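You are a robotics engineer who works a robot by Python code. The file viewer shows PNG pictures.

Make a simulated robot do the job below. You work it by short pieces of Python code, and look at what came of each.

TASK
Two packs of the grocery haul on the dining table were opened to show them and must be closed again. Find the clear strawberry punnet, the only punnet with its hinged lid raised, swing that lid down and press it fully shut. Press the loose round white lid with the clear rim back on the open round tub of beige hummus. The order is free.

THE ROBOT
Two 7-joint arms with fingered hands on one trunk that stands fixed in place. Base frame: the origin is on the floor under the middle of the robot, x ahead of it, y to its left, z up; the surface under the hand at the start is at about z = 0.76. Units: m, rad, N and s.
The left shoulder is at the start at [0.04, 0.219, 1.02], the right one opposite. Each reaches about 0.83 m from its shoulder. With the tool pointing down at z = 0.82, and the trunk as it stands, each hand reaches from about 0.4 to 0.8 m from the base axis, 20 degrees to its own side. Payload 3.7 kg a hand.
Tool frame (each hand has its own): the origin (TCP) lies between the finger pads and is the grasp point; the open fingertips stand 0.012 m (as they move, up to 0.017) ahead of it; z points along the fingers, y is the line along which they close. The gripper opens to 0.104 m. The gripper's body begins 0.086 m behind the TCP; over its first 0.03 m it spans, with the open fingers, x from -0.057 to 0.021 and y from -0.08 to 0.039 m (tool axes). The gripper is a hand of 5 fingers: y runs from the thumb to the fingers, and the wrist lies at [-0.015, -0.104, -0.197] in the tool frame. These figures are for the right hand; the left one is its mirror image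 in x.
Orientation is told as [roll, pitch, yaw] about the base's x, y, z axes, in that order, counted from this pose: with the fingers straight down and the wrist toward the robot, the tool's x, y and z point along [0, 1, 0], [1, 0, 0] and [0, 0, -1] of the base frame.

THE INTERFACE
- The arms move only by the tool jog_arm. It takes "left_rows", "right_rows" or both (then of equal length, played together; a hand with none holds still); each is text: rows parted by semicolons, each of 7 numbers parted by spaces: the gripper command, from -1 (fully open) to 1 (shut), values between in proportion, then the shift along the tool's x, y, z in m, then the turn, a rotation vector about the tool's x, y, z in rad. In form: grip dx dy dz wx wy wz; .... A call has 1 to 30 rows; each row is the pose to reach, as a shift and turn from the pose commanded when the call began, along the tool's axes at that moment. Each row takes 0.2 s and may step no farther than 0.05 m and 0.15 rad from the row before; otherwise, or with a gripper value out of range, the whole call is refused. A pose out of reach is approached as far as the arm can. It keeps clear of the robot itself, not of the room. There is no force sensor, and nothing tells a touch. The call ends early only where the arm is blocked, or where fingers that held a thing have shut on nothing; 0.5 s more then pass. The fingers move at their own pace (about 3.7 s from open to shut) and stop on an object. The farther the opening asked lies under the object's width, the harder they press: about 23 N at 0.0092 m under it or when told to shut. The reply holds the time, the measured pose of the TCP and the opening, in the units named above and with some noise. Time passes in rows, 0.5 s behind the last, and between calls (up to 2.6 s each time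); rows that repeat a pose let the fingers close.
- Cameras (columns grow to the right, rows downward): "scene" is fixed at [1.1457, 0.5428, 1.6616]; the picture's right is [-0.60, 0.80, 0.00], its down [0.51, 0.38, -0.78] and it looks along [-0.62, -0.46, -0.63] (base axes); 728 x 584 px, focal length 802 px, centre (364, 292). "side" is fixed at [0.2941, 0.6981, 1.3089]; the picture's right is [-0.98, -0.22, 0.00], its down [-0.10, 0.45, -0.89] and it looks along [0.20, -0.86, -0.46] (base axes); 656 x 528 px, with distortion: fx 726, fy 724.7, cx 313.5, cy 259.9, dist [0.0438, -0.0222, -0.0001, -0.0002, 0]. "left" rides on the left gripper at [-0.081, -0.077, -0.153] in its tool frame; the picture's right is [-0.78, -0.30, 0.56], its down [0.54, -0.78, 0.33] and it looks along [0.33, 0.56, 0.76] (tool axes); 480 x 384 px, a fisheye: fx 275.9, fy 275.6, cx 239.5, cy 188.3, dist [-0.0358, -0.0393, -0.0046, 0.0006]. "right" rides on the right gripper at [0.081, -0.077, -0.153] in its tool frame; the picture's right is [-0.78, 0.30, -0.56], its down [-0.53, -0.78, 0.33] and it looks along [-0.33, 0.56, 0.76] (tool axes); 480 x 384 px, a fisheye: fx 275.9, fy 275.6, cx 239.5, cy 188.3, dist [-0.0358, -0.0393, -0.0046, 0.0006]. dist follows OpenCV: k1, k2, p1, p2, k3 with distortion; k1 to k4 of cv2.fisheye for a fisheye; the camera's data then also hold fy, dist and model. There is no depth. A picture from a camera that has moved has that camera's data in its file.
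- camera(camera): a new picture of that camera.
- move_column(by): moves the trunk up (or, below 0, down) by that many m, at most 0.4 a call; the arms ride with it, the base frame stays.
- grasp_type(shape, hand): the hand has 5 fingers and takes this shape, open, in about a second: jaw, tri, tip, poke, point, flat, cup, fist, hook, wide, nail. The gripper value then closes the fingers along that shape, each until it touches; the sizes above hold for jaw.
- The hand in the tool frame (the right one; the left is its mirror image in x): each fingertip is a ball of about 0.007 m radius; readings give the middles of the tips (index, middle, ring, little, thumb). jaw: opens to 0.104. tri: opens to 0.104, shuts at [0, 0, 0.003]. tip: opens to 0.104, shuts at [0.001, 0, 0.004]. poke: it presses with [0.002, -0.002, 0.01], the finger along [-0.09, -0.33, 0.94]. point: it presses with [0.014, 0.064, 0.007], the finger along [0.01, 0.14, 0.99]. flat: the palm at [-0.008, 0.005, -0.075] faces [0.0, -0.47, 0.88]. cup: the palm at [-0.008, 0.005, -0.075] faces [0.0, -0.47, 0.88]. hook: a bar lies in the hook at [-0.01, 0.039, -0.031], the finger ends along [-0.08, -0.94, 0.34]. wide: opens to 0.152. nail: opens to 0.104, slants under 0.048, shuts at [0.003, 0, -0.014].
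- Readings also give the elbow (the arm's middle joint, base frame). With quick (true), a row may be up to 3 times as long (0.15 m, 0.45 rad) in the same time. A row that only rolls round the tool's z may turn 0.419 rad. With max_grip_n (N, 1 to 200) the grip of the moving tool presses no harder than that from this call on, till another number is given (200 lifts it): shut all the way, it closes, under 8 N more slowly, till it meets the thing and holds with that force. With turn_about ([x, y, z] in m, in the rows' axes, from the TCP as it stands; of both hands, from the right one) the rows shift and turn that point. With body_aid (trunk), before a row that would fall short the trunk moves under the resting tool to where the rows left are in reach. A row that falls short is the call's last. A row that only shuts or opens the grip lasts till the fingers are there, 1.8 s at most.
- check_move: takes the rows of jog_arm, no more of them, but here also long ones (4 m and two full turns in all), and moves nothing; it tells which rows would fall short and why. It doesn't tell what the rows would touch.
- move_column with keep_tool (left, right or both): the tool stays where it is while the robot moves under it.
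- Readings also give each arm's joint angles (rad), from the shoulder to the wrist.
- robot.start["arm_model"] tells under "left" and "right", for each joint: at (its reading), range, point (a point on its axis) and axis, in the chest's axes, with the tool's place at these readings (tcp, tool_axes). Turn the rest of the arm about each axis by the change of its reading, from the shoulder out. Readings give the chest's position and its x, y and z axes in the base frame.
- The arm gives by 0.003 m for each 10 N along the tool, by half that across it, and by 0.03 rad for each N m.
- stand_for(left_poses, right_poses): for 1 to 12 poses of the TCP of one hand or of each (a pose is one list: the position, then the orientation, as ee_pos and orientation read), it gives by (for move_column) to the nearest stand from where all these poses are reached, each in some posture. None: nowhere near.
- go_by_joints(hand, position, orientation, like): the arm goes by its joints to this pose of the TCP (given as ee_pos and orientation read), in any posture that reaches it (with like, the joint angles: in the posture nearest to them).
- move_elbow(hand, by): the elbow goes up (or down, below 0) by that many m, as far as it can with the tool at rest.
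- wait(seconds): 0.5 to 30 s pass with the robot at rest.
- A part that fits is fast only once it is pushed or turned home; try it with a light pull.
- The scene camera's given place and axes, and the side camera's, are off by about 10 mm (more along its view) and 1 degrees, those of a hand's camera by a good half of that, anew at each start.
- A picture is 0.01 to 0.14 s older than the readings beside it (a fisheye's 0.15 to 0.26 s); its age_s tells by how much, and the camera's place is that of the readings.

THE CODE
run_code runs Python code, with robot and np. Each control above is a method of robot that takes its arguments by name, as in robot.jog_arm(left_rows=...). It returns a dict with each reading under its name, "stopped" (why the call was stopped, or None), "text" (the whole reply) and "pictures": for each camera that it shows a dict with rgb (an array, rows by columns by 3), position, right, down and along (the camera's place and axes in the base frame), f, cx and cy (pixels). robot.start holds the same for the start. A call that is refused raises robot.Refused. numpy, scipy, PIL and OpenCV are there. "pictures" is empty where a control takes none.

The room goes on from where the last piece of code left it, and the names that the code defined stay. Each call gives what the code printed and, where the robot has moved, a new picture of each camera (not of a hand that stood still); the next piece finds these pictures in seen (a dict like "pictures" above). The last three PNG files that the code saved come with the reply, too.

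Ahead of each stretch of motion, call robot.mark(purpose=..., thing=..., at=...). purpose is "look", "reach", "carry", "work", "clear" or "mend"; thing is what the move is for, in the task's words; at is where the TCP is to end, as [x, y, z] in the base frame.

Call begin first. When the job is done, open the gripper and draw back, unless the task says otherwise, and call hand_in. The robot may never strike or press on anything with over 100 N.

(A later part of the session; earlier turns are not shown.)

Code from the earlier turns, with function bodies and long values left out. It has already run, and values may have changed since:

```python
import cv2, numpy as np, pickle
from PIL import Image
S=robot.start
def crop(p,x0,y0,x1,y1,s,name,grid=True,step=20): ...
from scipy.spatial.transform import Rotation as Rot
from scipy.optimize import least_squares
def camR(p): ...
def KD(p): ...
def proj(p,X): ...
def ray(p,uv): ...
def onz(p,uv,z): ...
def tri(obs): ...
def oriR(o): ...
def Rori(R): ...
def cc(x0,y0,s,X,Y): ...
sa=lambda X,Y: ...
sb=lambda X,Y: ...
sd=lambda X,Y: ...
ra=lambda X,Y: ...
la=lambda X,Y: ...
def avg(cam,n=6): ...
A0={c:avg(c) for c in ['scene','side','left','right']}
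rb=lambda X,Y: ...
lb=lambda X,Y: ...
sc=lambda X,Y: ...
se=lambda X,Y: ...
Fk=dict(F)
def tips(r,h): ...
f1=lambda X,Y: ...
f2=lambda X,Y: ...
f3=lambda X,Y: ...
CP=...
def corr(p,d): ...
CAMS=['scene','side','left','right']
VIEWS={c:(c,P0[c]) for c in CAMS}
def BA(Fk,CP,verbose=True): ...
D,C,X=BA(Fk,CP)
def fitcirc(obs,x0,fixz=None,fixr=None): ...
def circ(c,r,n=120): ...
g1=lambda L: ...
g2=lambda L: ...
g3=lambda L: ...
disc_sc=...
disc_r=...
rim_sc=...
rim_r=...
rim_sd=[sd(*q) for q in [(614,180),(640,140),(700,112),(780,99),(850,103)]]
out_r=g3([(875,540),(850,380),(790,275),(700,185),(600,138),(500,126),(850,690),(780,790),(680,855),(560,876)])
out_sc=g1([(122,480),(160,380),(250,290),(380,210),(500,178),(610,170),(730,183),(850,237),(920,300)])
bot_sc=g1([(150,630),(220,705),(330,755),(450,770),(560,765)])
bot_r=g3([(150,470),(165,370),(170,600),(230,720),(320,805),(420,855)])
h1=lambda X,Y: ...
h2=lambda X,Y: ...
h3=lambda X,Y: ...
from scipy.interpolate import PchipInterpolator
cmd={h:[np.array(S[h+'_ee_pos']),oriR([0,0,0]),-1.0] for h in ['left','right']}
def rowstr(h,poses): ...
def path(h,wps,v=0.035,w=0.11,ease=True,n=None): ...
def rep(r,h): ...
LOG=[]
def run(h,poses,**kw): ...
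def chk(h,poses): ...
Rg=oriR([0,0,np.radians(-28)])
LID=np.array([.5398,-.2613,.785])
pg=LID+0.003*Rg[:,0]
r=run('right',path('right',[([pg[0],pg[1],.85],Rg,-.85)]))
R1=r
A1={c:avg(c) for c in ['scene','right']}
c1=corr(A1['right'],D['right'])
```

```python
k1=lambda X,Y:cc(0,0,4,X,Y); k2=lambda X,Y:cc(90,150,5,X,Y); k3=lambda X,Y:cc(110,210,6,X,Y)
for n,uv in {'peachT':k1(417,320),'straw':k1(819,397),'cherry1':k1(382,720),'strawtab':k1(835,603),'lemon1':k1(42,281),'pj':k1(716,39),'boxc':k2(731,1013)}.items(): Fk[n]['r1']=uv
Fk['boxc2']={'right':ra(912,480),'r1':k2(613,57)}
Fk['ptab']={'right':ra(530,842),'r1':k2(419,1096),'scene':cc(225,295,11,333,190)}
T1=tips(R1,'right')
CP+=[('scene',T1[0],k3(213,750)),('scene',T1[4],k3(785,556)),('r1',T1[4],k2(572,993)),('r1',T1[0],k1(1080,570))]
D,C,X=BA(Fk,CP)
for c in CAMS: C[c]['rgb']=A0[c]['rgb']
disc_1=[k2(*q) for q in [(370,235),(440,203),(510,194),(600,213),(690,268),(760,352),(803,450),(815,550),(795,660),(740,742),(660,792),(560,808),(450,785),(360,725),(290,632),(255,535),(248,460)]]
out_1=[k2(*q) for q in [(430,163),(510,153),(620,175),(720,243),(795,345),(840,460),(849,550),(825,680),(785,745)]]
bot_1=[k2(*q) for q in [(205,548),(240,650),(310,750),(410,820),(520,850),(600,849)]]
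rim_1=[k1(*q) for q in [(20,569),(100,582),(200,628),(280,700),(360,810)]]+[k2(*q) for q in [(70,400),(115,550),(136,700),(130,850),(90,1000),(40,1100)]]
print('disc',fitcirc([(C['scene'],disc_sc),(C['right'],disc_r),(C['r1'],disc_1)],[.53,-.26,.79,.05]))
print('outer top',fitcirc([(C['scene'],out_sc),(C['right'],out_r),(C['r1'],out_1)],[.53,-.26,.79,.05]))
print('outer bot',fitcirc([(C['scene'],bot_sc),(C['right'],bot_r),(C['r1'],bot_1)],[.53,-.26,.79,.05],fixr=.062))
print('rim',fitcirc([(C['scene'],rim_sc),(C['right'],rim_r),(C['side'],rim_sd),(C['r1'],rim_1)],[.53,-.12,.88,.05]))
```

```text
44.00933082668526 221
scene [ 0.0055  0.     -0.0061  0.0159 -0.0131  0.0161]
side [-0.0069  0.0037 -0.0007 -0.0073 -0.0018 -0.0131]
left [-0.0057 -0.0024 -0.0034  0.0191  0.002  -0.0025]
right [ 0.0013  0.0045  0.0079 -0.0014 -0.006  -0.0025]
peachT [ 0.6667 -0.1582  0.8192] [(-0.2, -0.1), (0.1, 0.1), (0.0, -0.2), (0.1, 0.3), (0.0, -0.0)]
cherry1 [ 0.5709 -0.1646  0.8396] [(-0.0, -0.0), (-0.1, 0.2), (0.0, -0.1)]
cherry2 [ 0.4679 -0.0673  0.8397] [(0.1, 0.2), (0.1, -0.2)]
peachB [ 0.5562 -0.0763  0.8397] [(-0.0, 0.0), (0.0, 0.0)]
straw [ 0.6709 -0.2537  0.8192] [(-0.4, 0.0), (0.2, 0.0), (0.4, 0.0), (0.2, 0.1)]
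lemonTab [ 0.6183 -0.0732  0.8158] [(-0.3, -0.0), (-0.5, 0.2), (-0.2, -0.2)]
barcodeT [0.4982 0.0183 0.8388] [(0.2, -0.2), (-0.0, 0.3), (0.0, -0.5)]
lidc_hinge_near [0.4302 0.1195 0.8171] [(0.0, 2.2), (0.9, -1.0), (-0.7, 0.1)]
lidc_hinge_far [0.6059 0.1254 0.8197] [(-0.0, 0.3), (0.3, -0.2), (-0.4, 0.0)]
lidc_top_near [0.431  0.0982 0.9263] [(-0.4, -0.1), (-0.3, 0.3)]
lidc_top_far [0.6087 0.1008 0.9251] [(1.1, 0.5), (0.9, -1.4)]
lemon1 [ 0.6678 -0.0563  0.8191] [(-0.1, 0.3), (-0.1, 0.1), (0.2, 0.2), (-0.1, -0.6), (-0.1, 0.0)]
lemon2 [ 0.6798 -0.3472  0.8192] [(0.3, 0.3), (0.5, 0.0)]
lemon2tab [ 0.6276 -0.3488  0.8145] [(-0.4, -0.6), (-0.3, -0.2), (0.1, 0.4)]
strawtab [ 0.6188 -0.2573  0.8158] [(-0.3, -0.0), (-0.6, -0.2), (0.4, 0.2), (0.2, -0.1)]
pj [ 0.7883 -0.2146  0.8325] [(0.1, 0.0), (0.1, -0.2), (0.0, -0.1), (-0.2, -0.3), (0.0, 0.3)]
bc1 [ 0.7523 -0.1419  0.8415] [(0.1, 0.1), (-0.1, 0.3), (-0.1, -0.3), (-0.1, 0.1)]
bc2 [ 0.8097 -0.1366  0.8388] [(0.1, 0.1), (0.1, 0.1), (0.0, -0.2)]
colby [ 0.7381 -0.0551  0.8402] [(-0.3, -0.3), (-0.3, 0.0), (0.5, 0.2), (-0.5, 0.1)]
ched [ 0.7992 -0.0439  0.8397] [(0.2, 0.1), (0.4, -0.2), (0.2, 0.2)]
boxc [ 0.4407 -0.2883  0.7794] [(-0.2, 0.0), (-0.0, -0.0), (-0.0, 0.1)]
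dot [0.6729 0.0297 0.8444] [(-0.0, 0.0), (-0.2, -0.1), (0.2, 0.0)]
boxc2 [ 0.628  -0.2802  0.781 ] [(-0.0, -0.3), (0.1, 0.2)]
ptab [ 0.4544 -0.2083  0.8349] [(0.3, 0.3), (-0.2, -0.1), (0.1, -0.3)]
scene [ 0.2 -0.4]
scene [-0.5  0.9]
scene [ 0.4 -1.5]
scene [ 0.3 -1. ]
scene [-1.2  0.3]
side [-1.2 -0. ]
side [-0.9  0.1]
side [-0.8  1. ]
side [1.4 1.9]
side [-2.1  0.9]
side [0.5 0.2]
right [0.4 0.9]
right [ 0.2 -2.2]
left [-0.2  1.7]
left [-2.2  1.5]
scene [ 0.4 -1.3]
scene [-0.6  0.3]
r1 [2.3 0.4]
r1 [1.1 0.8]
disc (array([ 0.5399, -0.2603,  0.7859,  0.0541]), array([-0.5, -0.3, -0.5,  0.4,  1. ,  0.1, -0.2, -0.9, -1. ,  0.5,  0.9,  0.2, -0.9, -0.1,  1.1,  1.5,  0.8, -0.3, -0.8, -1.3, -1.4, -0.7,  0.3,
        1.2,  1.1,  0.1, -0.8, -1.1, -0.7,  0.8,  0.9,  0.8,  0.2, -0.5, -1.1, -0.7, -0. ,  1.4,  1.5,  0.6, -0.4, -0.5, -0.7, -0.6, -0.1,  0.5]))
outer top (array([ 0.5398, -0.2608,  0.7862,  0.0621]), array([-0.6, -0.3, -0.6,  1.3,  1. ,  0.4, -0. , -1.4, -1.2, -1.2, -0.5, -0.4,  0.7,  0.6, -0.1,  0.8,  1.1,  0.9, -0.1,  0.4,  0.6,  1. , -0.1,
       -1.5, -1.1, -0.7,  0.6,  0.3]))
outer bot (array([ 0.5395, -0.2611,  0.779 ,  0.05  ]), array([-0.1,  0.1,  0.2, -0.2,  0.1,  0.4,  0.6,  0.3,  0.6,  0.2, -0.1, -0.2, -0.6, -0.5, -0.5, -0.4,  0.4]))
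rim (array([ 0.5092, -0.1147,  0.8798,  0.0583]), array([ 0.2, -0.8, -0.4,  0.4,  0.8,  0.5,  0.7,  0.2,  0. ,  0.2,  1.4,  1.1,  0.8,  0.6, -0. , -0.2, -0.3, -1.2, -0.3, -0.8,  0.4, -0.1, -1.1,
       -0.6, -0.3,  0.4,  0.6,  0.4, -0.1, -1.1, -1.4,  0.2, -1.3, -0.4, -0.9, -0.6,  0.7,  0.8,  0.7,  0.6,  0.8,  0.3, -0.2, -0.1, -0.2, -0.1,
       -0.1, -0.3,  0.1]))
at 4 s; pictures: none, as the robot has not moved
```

```python
def totool(r,h,Xw): return (np.atleast_2d(Xw)-np.array(r[h+'_ee_pos']))@oriR(r[h+'_orientation'])
def onplane(p,uv,p0,n):
    d=ray(p,uv); return p['position']+d*(((np.array(p0)-p['position'])@n)/(d@n))[:,None]
Rm=oriR(R1['right_orientation']); pm=np.array(R1['right_ee_pos'])
Xj,e=tri([(C['scene'],k3(737,526)),(C['r1'],k2(648,888))]); print('thumb IP wide',totool(R1,'right',Xj),e)
Xj,e=tri([(C['scene'],f1(783,347)),(C['right'],rb(614,1057))]); print('thumb IP jaw',totool(S,'right',Xj),e)
print('index DIP,PIP wide',totool(R1,'right',onplane(C['scene'],[k3(227,711),k3(259,633)],pm+Rm[:,0]*.015,Rm[:,0])))
Rs=oriR(S['right_orientation']); ps=np.array(S['right_ee_pos'])
print('index DIP,PIP jaw',totool(S,'right',onplane(C['scene'],[f1(403,620),f1(424,494)],ps+Rs[:,0]*.015,Rs[:,0])))
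print('middle DIP,PIP jaw',totool(S,'right',onplane(C['scene'],[f1(291,620),f1(270,488)],ps+Rs[:,0]*-.002,Rs[:,0])))
print('middle DIP,PIP wide',totool(R1,'right',onplane(C['scene'],[k3(175,677),k3(186,587)],pm+Rm[:,0]*-.002,Rm[:,0])))
crop(A0['side'],160,40,250,165,8,'a.png',step=10)
crop(A1['scene'],190,260,260,320,14,'b.png',step=10)
```

```text
thumb IP wide [[ 0.0096 -0.0643 -0.0314]] [array([0., 0.]), array([ 0., -0.])]
thumb IP jaw [[ 0.0105 -0.0533 -0.0199]] [array([-0.2, -0.1]), array([-0.7,  0.1])]
index DIP,PIP wide [[ 0.015   0.0732 -0.0256]
 [ 0.015   0.061  -0.0467]]
index DIP,PIP jaw [[ 0.015   0.0534 -0.0127]
 [ 0.015   0.0427 -0.0354]]
middle DIP,PIP jaw [[-0.002   0.0663 -0.0133]
 [-0.002   0.0643 -0.0417]]
middle DIP,PIP wide [[-0.002   0.0822 -0.0275]
 [-0.002   0.0741 -0.0541]]
at 4 s; pictures: a.png, b.png
```

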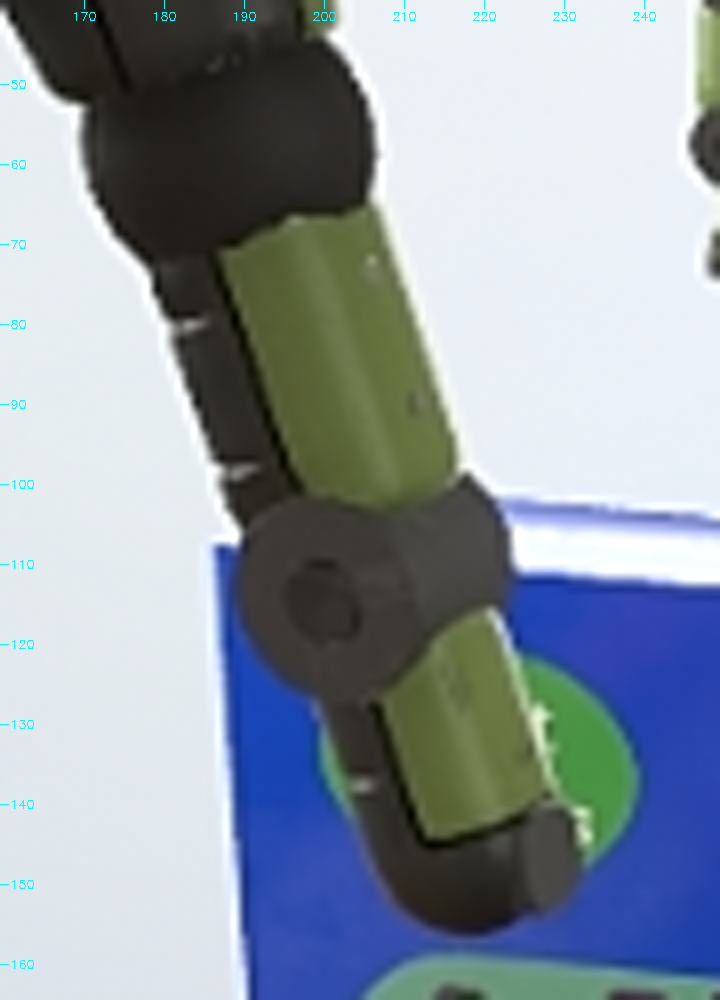

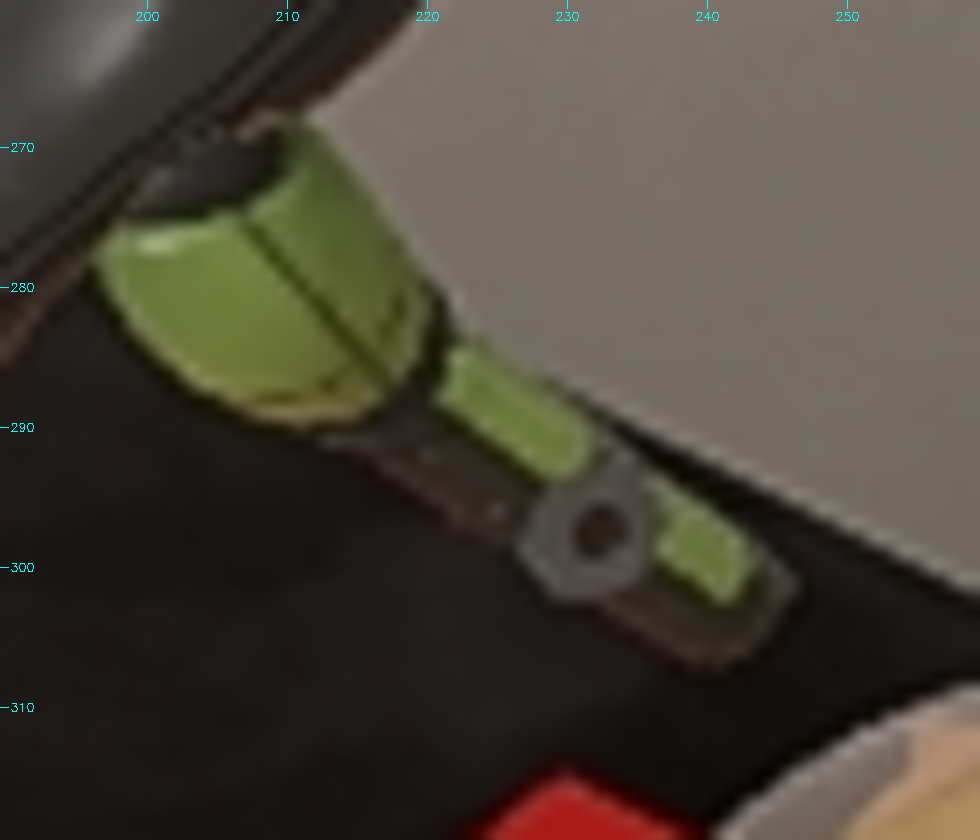

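```python
LID=np.array([.5398,-.2607,.786])
Rg=oriR([0,0,np.radians(-32)])@Rot.from_rotvec([0.022,0,0]).as_matrix()
pg=LID+0.003*Rg[:,0]+np.array([.0008,-.0013,0]); pg[2]=.7817
r=run('right',path('right',[(pg,Rg,-.85)],v=.018))
R2=r
p=r['pictures'].get('right') or robot.camera(camera='right')['pictures']['right']
crop(avg('right',4),100,70,380,384,4,'a.png',step=20)
crop(avg('scene',4),130,270,290,400,7,'b.png',step=10)
```

```text
t 5.0 stopped None
 cmd [ 0.5422 -0.2595  0.7817] [ 0.      0.022  -0.5585] meas [0.5414, -0.2592, 0.7819] [-0.003, 0.027, -0.559] diff mm [-0.8  0.3  0.2] w 0.1398
 tips [[0.0053, 0.0771, -0.0091], [-0.0104, 0.0764, -0.0079], [-0.0283, 0.0773, -0.0116], [-0.0434, 0.0733, -0.0332], [-0.0003, -0.077, -0.0089]]
 q [1.286, 0.836, -1.309, 1.806, -2.361, 1.6, -1.686] elbow [0.2603, -0.4416, 0.9633] chest [0.0019, -0.0007, 1.0205]
["right joints allow a turn about the tool's z of: [2.443, -1.047]"]
at 5 s; pictures: scene, right, side, a.png, b.png
```

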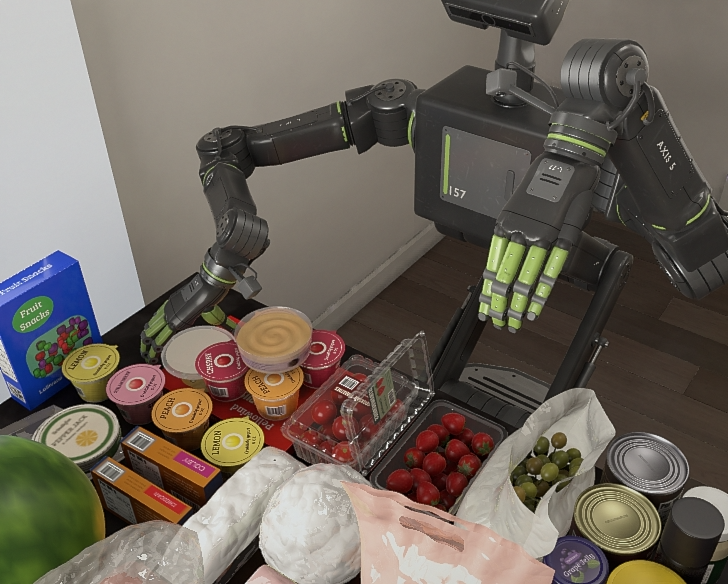

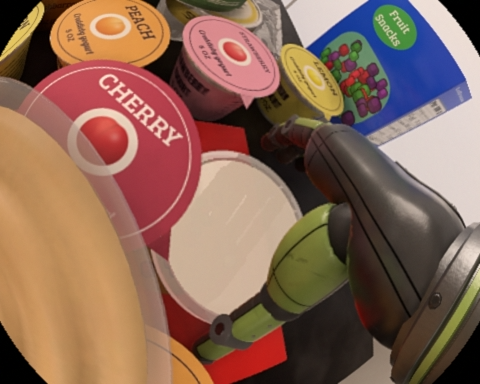

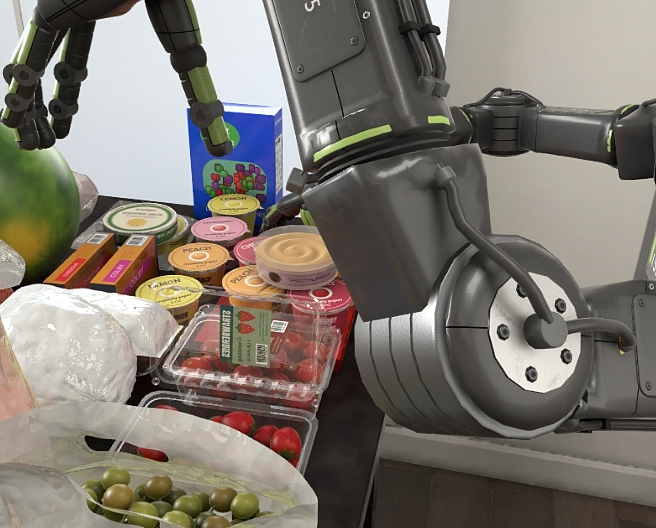

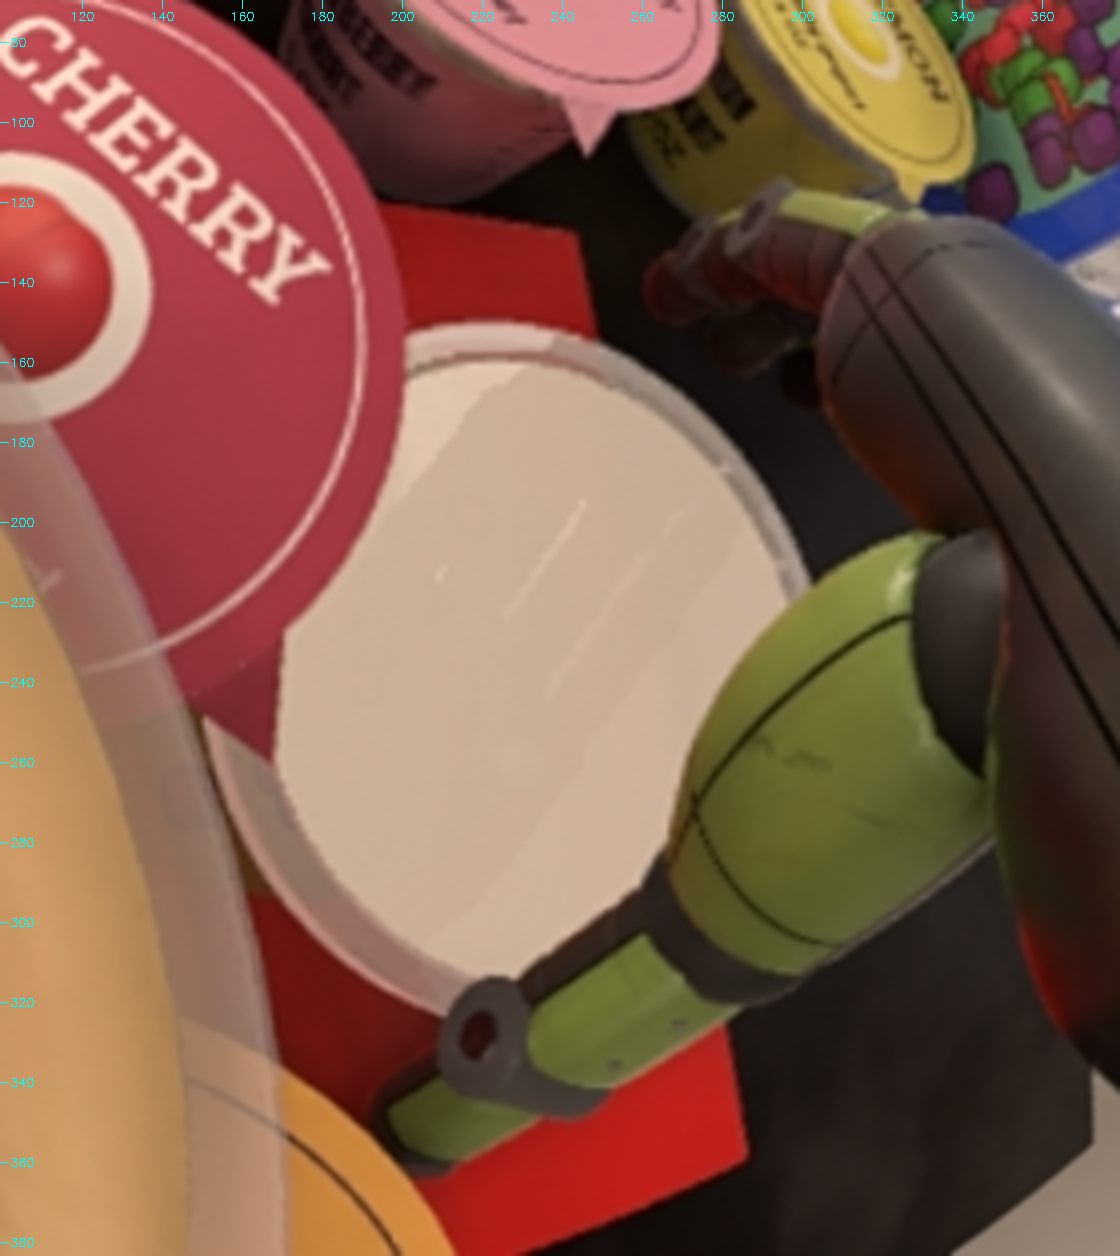

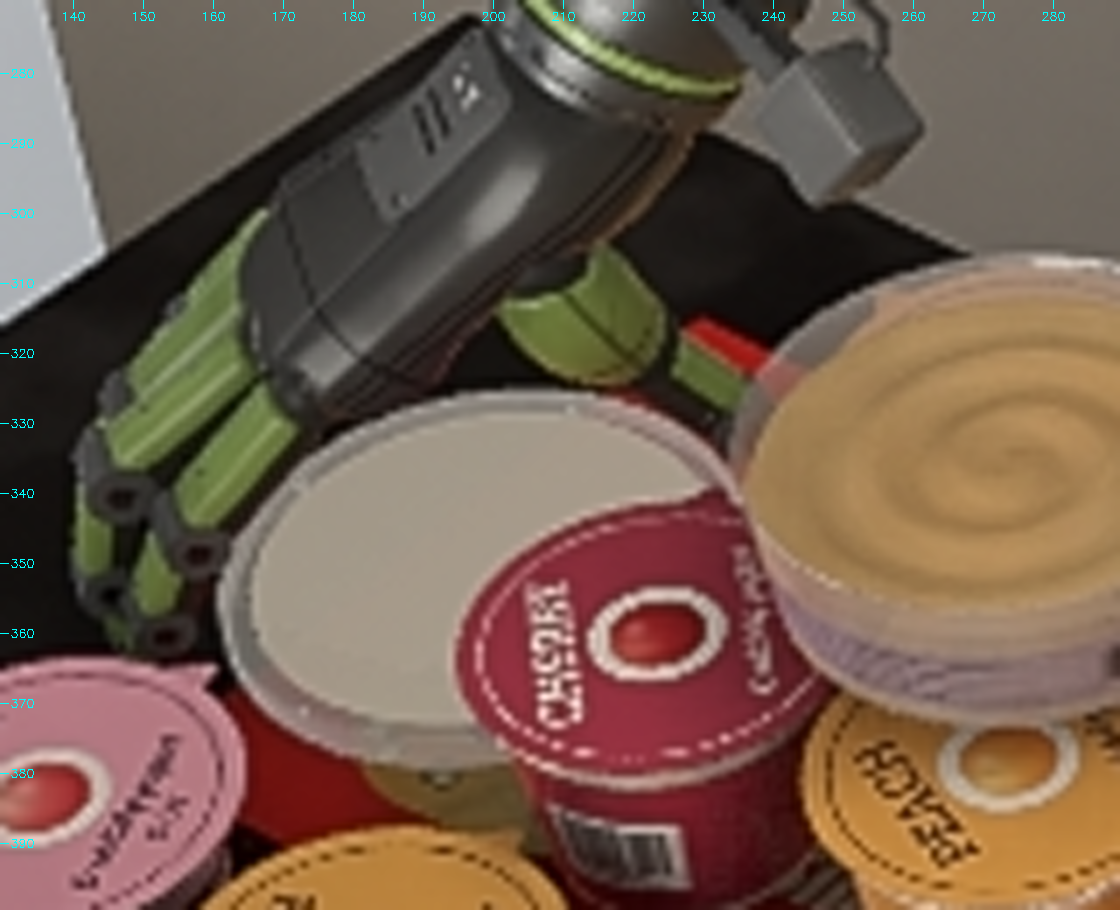

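```python
A2={c:avg(c,4) for c in ['scene','right']}
VIEWS['r2']=('right',A2['right'])
m1=lambda X,Y:cc(100,70,4,X,Y)
c2=corr(A2['right'],D['right'])
o2={'boxc':m1(749,1155),'boxc2':m1(577,231),'strawtab':m1(587,159)}
for n,uv in o2.items(): print(n,proj(c2,X[n])[0]-uv); Fk[n]['r2']=uv
D,C,X=BA(Fk,CP,False); print(D['right'],[ (n,X[n]) for n in o2])
disc_2=[m1(*q) for q in [(420,377),(500,362),(600,383),(680,438),(745,520),(785,605),(278,775),(310,850),(370,918),(450,968)]]
print('disc',fitcirc([(C['scene'],disc_sc),(C['right'],disc_r),(C['r1'],disc_1),(C['r2'],disc_2)],[.53,-.26,.79,.05]))
print('disc r2',fitcirc([(C['r2'],disc_2)],[.53,-.26,.79,.05],fixr=.0541))
def overlay(p,curves,x0,y0,x1,y1,s,name,img=None):
    c=crop(p['rgb'] if img is None else img,x0,y0,x1,y1,s,name,step=10 if s>4 else 20)
    cols=[(0,255,0),(0,128,255),(255,0,255),(255,255,0)]
    for i,cu in enumerate(curves):
        for u in proj(p,cu): cv2.circle(c,(int(round((u[0]-x0+.5)*s)),int(round((u[1]-y0+.5)*s))),1,cols[i%4],-1)
    Image.fromarray(c).save(name)
overlay(C['r2'],[circ([.5398,-.2605,.786],.0541),circ([.5398,-.2605,.786],.062),circ([.5398,-.2605,.7795],.062),circ([.5092,-.1147,.8798],.0583,300)],0,60,340,384,3,'a.png')
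```

```text
boxc [3.0847 1.7472]
boxc2 [ 2.4374 -2.949 ]
strawtab [ 3.4451 -3.7095]
[ 0.0018  0.0041  0.0073 -0.0034 -0.0052 -0.0029] [('boxc', array([ 0.4393, -0.2913,  0.7744])), ('boxc2', array([ 0.6308, -0.2846,  0.7734])), ('strawtab', array([ 0.6192, -0.2587,  0.8131]))]
disc (array([ 0.5396, -0.2618,  0.783 ,  0.0545]), array([-0.5, -0.2, -0.4,  0.6,  1.1,  0.1, -0.3, -1.1, -1.3,  0.2,  0.3, -0.6, -1.7, -0.4,  1. ,  1.5,  1. ,  0. , -0.4, -0.9, -1. , -0.4,  0.5,
        1.3,  1. , -0.2, -1.2, -1.6, -1.1,  1.3,  1.6,  1.7,  1.3,  0.7,  0.2,  0.6,  1.1,  2.3,  2.1,  0.9, -0.3, -0.7, -1. , -0.9, -0.2,  0.4,
        0.1, -0.3, -0.8, -2. , -3. , -2.5,  0.6,  1.1,  0.5, -0.2]))
disc r2 (array([ 0.54  , -0.2607,  0.7816,  0.05  ]), array([-0.1,  0.1,  0.4, -0.1, -0.5,  0.3, -0.4,  0.4,  0.1, -0.1]))
at 5 s; pictures: a.png
```

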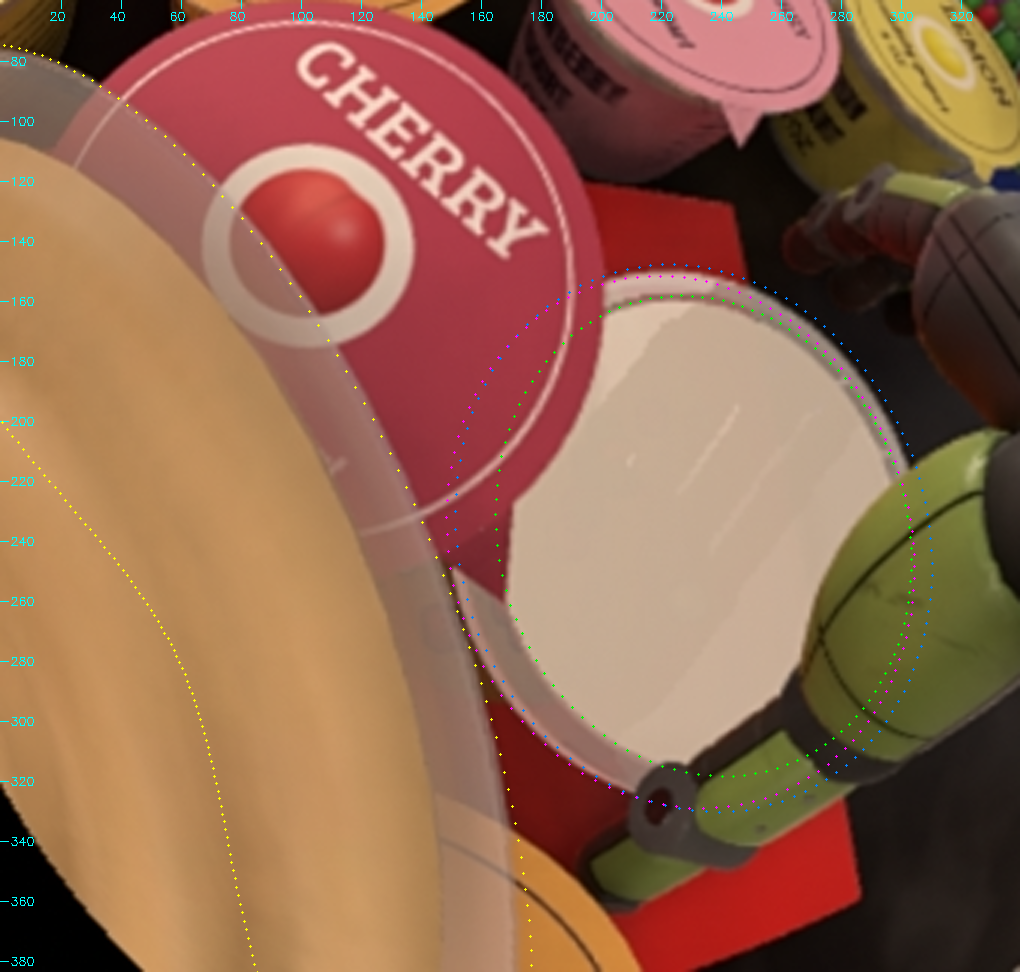

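```python
for i in range(4):
    r=robot.camera(camera='right'); p=r['pictures']['right']; print(r.keys(),p['age_s'],p['position'],p['along'])
print(R2['pictures'].keys(),[ (k,v['age_s'],v['position']) for k,v in R2['pictures'].items()],[ (k,v['age_s'],v['position']) for k,v in seen.items()])
for rr,v in [(S,'right'),(R1,'r1'),(R2,'r2')]:
    print(totool(rr,'right',VIEWS[v][1]['position']),VIEWS[v][1]['along']@oriR(rr['right_orientation']))
m2=lambda X,Y:cc(130,270,7,X,Y)
def tow(r,h,Xt): return np.array(r[h+'_ee_pos'])+np.atleast_2d(Xt)@oriR(r[h+'_orientation']).T
J=[[.015,.0732,-.0256],[.015,.061,-.0467],[-.002,.0741,-.0541]]
print(proj(C['scene'],tow(R2,'right',J))-[m2(165,636),m2(199,552),m2(120,497)],proj(C['scene'],tow(R1,'right',J))-[k3(227,711),k3(259,633),k3(186,587)])
crop(A2['right'],0,0,360,200,3,'a.png',step=20)
for n in ['peachT','straw','cherry1','strawtab','lemon2','boxc2','boxc']: print(n,X[n],(proj(C['r2'],X[n])[0]+.5)*3,[(c,np.round(proj(C[c],X[n])[0]-uv,1)) for c,uv in Fk[n].items()])
```

```text
dict_keys(['stopped', 'text', 'taken', 'pictures']) 0.173 [ 0.5235 -0.1511  0.9375] [ 0.2741 -0.5669 -0.7768]
dict_keys(['stopped', 'text', 'taken', 'pictures']) 0.173 [ 0.5235 -0.1511  0.9375] [ 0.2741 -0.5669 -0.7768]
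dict_keys(['stopped', 'text', 'taken', 'pictures']) 0.173 [ 0.5235 -0.1511  0.9375] [ 0.2741 -0.5669 -0.7768]
dict_keys(['stopped', 'text', 'taken', 'pictures']) 0.173 [ 0.5235 -0.1511  0.9375] [ 0.2741 -0.5669 -0.7768]
dict_keys([]) [] [('scene', 0.044, array([1.1457, 0.5428, 1.6616])), ('right', 0.173, array([ 0.5235, -0.1511,  0.9375])), ('left', 0.248, array([0.4454, 0.1924, 1.3018])), ('side', 0.042, array([0.2941, 0.6981, 1.3089]))]
[[ 0.0801 -0.0764 -0.154 ]] [-0.3316  0.5538  0.7638]
[[ 0.0809 -0.0764 -0.153 ]] [-0.3334  0.5561  0.7614]
[[ 0.0817 -0.0767 -0.1538]] [-0.333   0.5538  0.7631]
[[-0.0116 -1.0341]
 [ 0.0458 -0.9718]
 [ 0.1536 -0.9771]] [[ 0.4203 -0.4286]
 [ 0.3609 -0.4091]
 [ 0.3539 -0.3661]]
peachT [ 0.6675 -0.1587  0.8184] [332.5696  64.9634] [('scene', array([-0.2, -0.1])), ('side', array([-0.,  0.])), ('right', array([-0. , -0.5])), ('left', array([-0. ,  0.3])), ('r1', array([0.1, 0.2]))]
straw [ 0.6716 -0.2547  0.8183] [711.2055 143.9038] [('side', array([-0.5, -0.2])), ('right', array([ 0.2, -0.2])), ('scene', array([ 0.3, -0.1])), ('r1', array([0.1, 0.3]))]
cherry1 [ 0.5714 -0.165   0.8385] [306.2472 412.0335] [('scene', array([0., 0.])), ('right', array([-0.2, -0.1])), ('r1', array([0.1, 0. ]))]
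strawtab [ 0.6192 -0.2587  0.8131] [745.5689 324.4847] [('scene', array([-0.4,  0.5])), ('right', array([-0.8, -0. ])), ('side', array([0.5, 0.9])), ('r1', array([-0.6,  1. ])), ('r2', array([ 1.8, -1.6]))]
lemon2 [ 0.6802 -0.3486  0.8183] [951.2708 225.1087] [('scene', array([0.3, 0.1])), ('right', array([ 0.4, -0.1]))]
boxc2 [ 0.6308 -0.2846  0.7734] [733.2791 381.638 ] [('right', array([ 0.6, -0.1])), ('r1', array([-0.6,  1.3])), ('r2', array([ 0.2, -0.5]))]
boxc [ 0.4393 -0.2913  0.7744] [ 863.4771 1078.0012] [('scene', array([-0.2,  0.4])), ('right', array([0.2, 0.4])), ('r1', array([-0.9, -0.6])), ('r2', array([0.6, 0.6]))]
at 5 s; pictures: a.png
```

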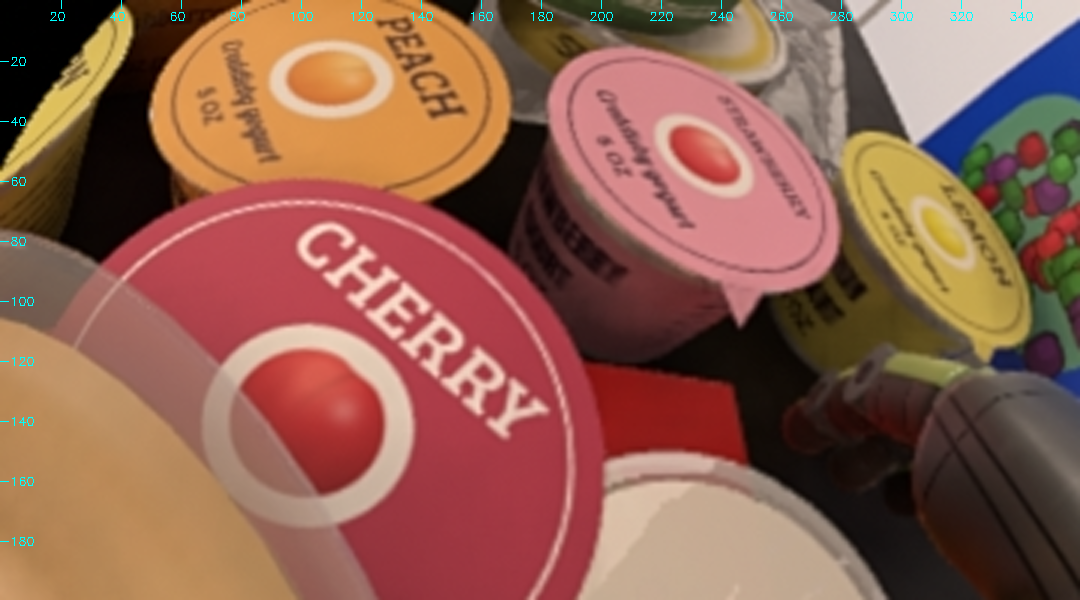

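```python
m3=lambda X,Y:cc(0,0,3,X,Y)
for n,uv in {'peachT':m3(331,77),'straw':m3(704,155),'cherry1':m3(307,420),'lemon2':m3(938,232)}.items(): Fk[n]['r2']=uv
def BA2(Fk,CP,zs=0.0005,show=()):
    names=list(Fk); X0=[tri([(VIEWS[c][1],uv) for c,uv in Fk[n].items()])[0] for n in names]
    HV=[v for v in VIEWS if VIEWS[v][0] in('left','right')]; o=24+6*len(HV)
    def un(x):
        D={c:x[6*i:6*i+6] for i,c in enumerate(CAMS)}; E={v:x[24+6*i:30+6*i] for i,v in enumerate(HV)}
        C={v:corr(p,D[c]) for v,(c,p) in VIEWS.items()}
        for v in HV:
            C[v]=corr(C[v],np.r_[0,0,0,E[v][3:]]); C[v]['position']=C[v]['position']+E[v][:3]
        return D,E,C,dict(zip(names,x[o:].reshape(-1,3)))
    def res(x):
        D,E,C,X=un(x); r=[]
        for v in VIEWS:
            ns=[n for n in names if v in Fk[n]]
            if ns: r+=list(((proj(C[v],[X[n] for n in ns])-[Fk[n][v] for n in ns])/np.array([0.8 if n.startswith('lidc') else 0.4 for n in ns])[:,None]).ravel())
        for c,T,uv in CP:
            cam=corr(VIEWS[c][1],D[VIEWS[c][0]]); d=np.linalg.norm(T-cam['position']); r+=list((proj(cam,T)[0]-uv)/(0.0013/d*cam['f']))
        for c in CAMS:
            k=1 if c in('scene','side') else .55
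            r+=list(D[c][:3]/(k*np.array([.007,.007,.014])))+list(D[c][3:]/(k*.012))
        for v in HV: r+=list(E[v]/np.array([.0005,.0005,zs if v not in CAMS else .0005,.002,.002,.002]))
        for g in [['peachT','straw','lemon1','lemon2'],['cherry1','cherry2','peachB'],['boxc','boxc2']]:
            z=np.array([X[n][2] for n in g]); r+=list((z-z.mean())/.0005)
        return np.array(r)
    s=least_squares(res,np.r_[np.zeros(o),np.ravel(X0)],loss='soft_l1',f_scale=2,x_scale=0.01)
    D,E,C,X=un(s.x); print('cost',s.cost); print(D); print(E); print({n:X[n] for n in show})
    return D,C,X
for zs in [.004,.0005]:
    D,C,X=BA2(Fk,CP,zs,['boxc','boxc2','cherry1','straw'])
    print('disc',fitcirc([(C['scene'],disc_sc),(C['right'],disc_r),(C['r1'],disc_1),(C['r2'],disc_2)],[.53,-.26,.79,.05])[0])
    print('rim',fitcirc([(C['scene'],rim_sc),(C['right'],rim_r),(C['side'],rim_sd),(C['r1'],rim_1)],[.53,-.12,.88,.05])[0])
```

```text
cost 50.64994613129953
{'scene': array([ 0.0049, -0.    , -0.0072,  0.016 , -0.0127,  0.0159]), 'side': array([-0.0072,  0.0038, -0.001 , -0.0073, -0.0013, -0.0136]), 'left': array([-0.006 , -0.0023, -0.0033,  0.0171,  0.0022, -0.0017]), 'right': array([ 0.0004,  0.0051,  0.0076, -0.0002, -0.0004, -0.0023])}
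{'left': array([ 0.0002, -0.0002,  0.    ,  0.0018,  0.0006, -0.0004]), 'right': array([-0.0002,  0.0002, -0.0002, -0.0003, -0.0022, -0.0006]), 'r1': array([ 0.0004, -0.0001, -0.0003, -0.0011,  0.0005,  0.0002]), 'r2': array([-0.0004,  0.0002,  0.0044,  0.0011,  0.0006,  0.0003])}
{'boxc': array([ 0.4409, -0.2883,  0.7802]), 'boxc2': array([ 0.628 , -0.2815,  0.7804]), 'cherry1': array([ 0.5708, -0.1649,  0.8394]), 'straw': array([ 0.6709, -0.2546,  0.8185])}
disc [ 0.5397 -0.2609  0.7853  0.0542]
rim [ 0.5089 -0.115   0.8796  0.0583]
cost 61.47236644582424
{'scene': array([ 0.0042, -0.0003, -0.0088,  0.0156, -0.0119,  0.0154]), 'side': array([-0.0068,  0.0036, -0.0022, -0.0081, -0.0014, -0.0134]), 'left': array([-0.006 , -0.0023, -0.0034,  0.017 ,  0.0018, -0.0012]), 'right': array([ 0.0007,  0.0048,  0.0071, -0.0015, -0.0002, -0.0022])}
{'left': array([ 0.0001, -0.0002,  0.    ,  0.0017,  0.0005, -0.0003]), 'right': array([-0.0002,  0.0002, -0.0003, -0.0005, -0.0027, -0.0008]), 'r1': array([ 0.0003, -0.0003, -0.001 , -0.0017,  0.0001, -0.0001]), 'r2': array([-0.0004,  0.0002,  0.0026,  0.0017,  0.0022,  0.0009])}
{'boxc': array([ 0.4401, -0.2892,  0.7785]), 'boxc2': array([ 0.6282, -0.2823,  0.7788]), 'cherry1': array([ 0.5707, -0.165 ,  0.8387]), 'straw': array([ 0.6709, -0.255 ,  0.8175])}
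disc [ 0.5393 -0.2614  0.7842  0.0544]
rim [ 0.5087 -0.115   0.8789  0.0584]
at 5 s; pictures: none, as the robot has not moved
```

```python
pg2=pg-[0,0,.0006]
r=run('right',[(pg2,Rg,-.7),(pg2,Rg,-.5)],max_grip_n=8)
R3=r
A3={c:avg(c,3) for c in ['scene','right']}
crop(A3['right'],100,70,380,384,4,'a.png',step=20)
crop(A3['scene'],130,270,290,400,7,'b.png',step=10)
```

```text
t 7.0 stopped None
 cmd [ 0.5422 -0.2595  0.7811] [ 0.      0.022  -0.5585] meas [0.5412, -0.2595, 0.7824] [-0.001, 0.027, -0.559] diff mm [-1.  -0.   1.3] w 0.1177
 tips [[0.0062, 0.0651, -0.0005], [-0.0097, 0.0648, 0.0], [-0.0276, 0.0605, -0.0017], [-0.0431, 0.0571, -0.0196], [-0.0011, -0.0658, -0.0025]]
 q [1.286, 0.838, -1.307, 1.806, -2.361, 1.6, -1.686] elbow [0.2603, -0.4416, 0.9633] chest [0.0016, -0.0006, 1.0205]
["right joints allow a turn about the tool's z of: [2.443, -1.047]"]
at 7 s; pictures: scene, right, side, a.png, b.png
```

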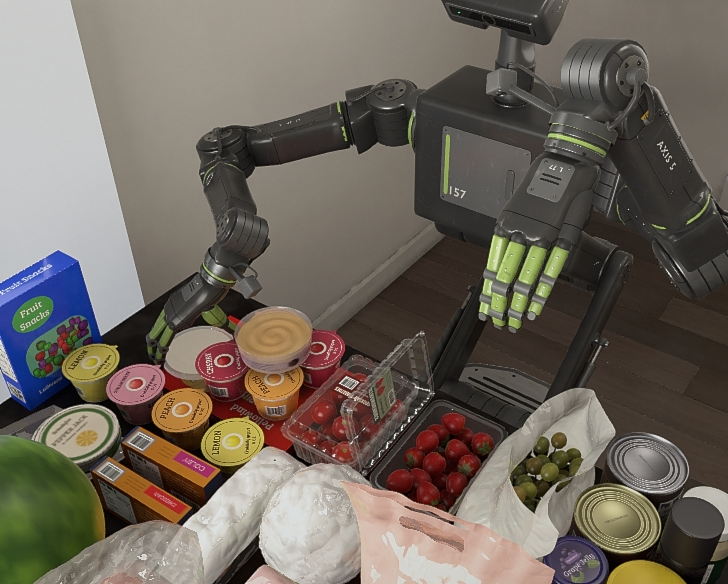

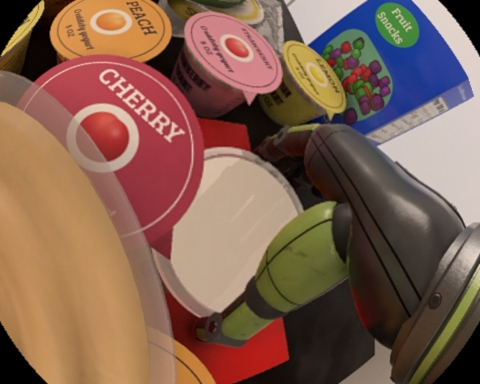

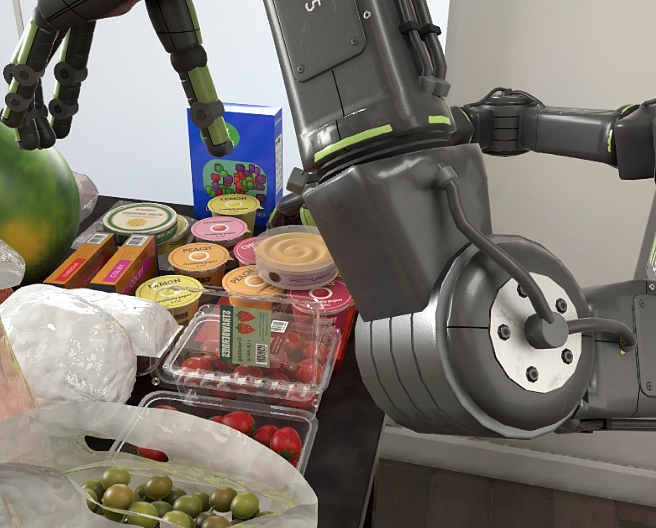

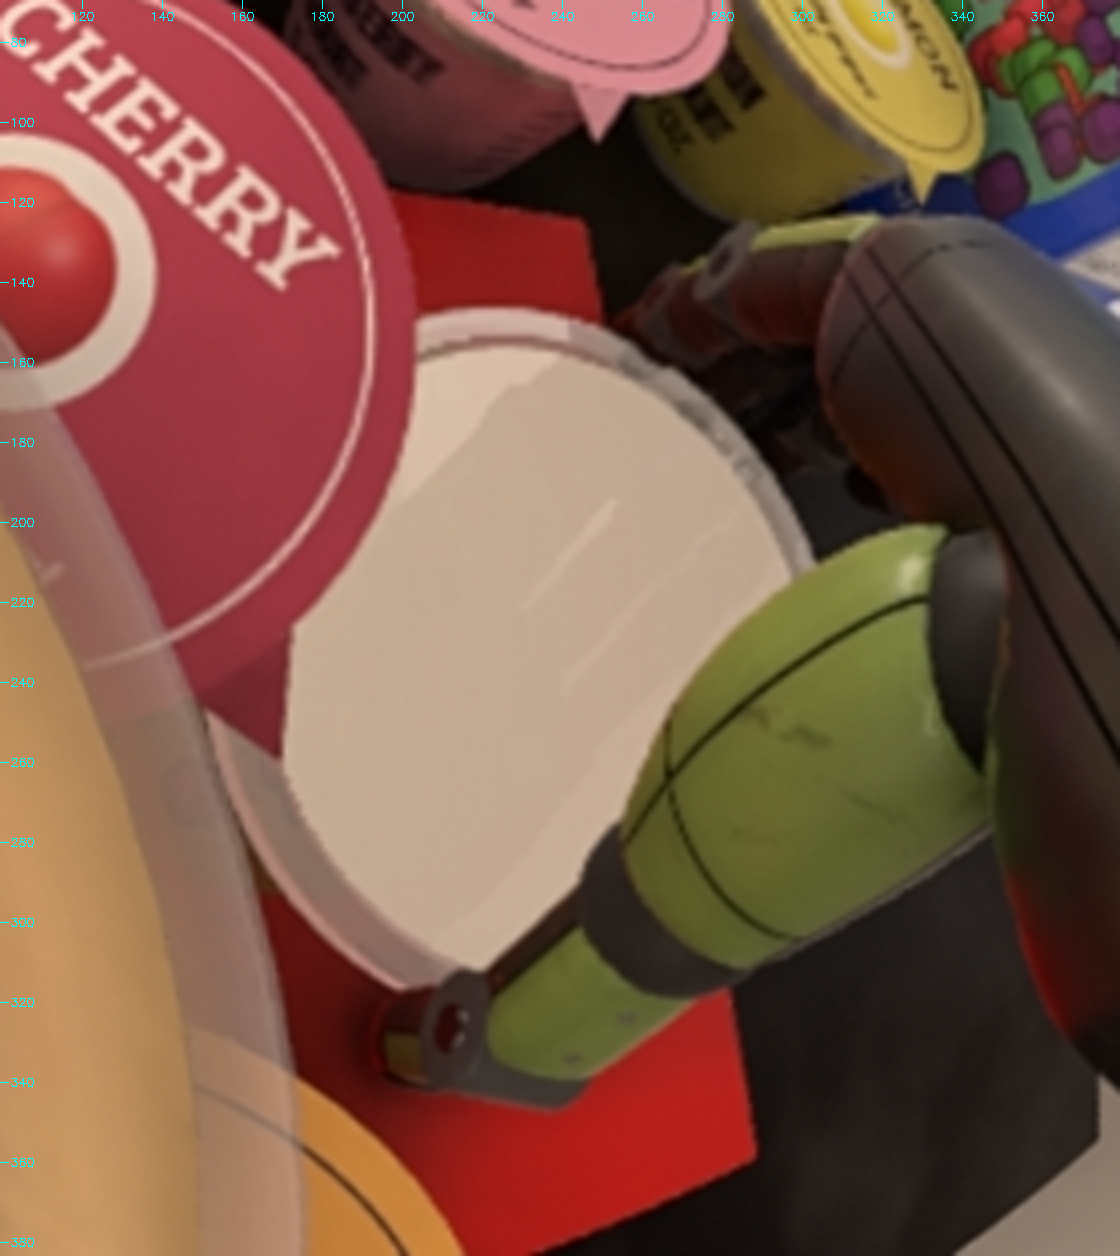

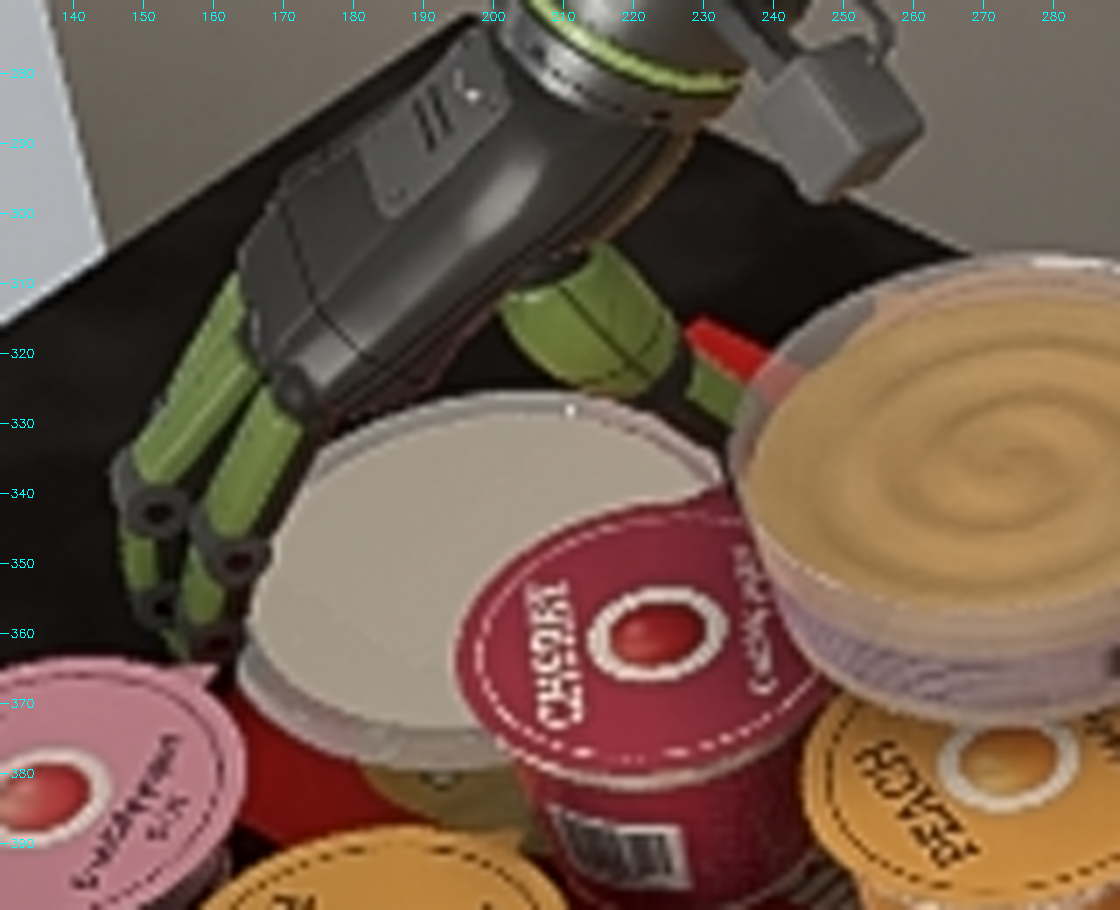

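```python
def path(h,wps,v=0.035,w=0.11,n=None):
    W=[tuple(cmd[h])]+[(np.array(p,float),R,g) for p,R,g in wps]
    s=[0]
    for a,b in zip(W,W[1:]):
        s.append(s[-1]+max(np.linalg.norm(b[0]-a[0])/v,Rot.from_matrix(a[1].T@b[1]).magnitude()/w,1e-3))
    s=np.array(s); n=n or max(1,int(np.ceil(s[-1]*1.4)))
    u=np.arange(1,n+1)/n; u=0.1*u+0.9*(3*u**2-2*u**3)
    t=np.clip(u*s[-1],0,s[-1])
    P=PchipInterpolator(s,np.array([x[0] for x in W]))(t)
    rv=PchipInterpolator(s,np.array([Rot.from_matrix(W[0][1].T@x[1]).as_rotvec() for x in W]))(t)
    Gs=np.interp(t,s,[x[2] for x in W])
    return [(P[i],W[0][1]@Rot.from_rotvec(rv[i]).as_matrix(),Gs[i]) for i in range(n)]
robot.mark(purpose='carry',thing='loose round white lid with the clear rim',at=[0.511,-0.113,0.880])
r=run('right',path('right',[(pg2+[-.0005,-.003,.012],Rg,-.5),(pg2+[-.003,-.015,.04],Rg,-.5),(pg2+[-.005,-.016,.075],Rg,-.5)],v=.016))
R4=r
A4={c:avg(c,3) for c in ['scene','right']}
crop(A4['right'],100,70,380,384,4,'a.png',step=20)
crop(A4['scene'],110,250,290,400,6,'b.png',step=10)
```

```text
t 8.9 stopped None
 cmd [ 0.5372 -0.2755  0.8561] [ 0.      0.022  -0.5585] meas [0.5362, -0.2762, 0.8569] [-0.001, 0.027, -0.559] diff mm [-1.  -0.7  0.8] w 0.1181
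 tips [[0.0056, 0.0656, -0.0007], [-0.0111, 0.0651, 0.0017], [-0.0276, 0.0605, -0.0017], [-0.0431, 0.0571, -0.0196], [-0.0003, -0.067, -0.0031]]
 q [1.414, 0.878, -1.237, 1.829, -2.239, 1.71, -1.775] elbow [0.2573, -0.4506, 0.9917] chest [0.0017, -0.0007, 1.0205]
["right joints allow a turn about the tool's z of: [2.094, -1.047]"]
at 9 s; pictures: scene, right, side, a.png, b.png
```

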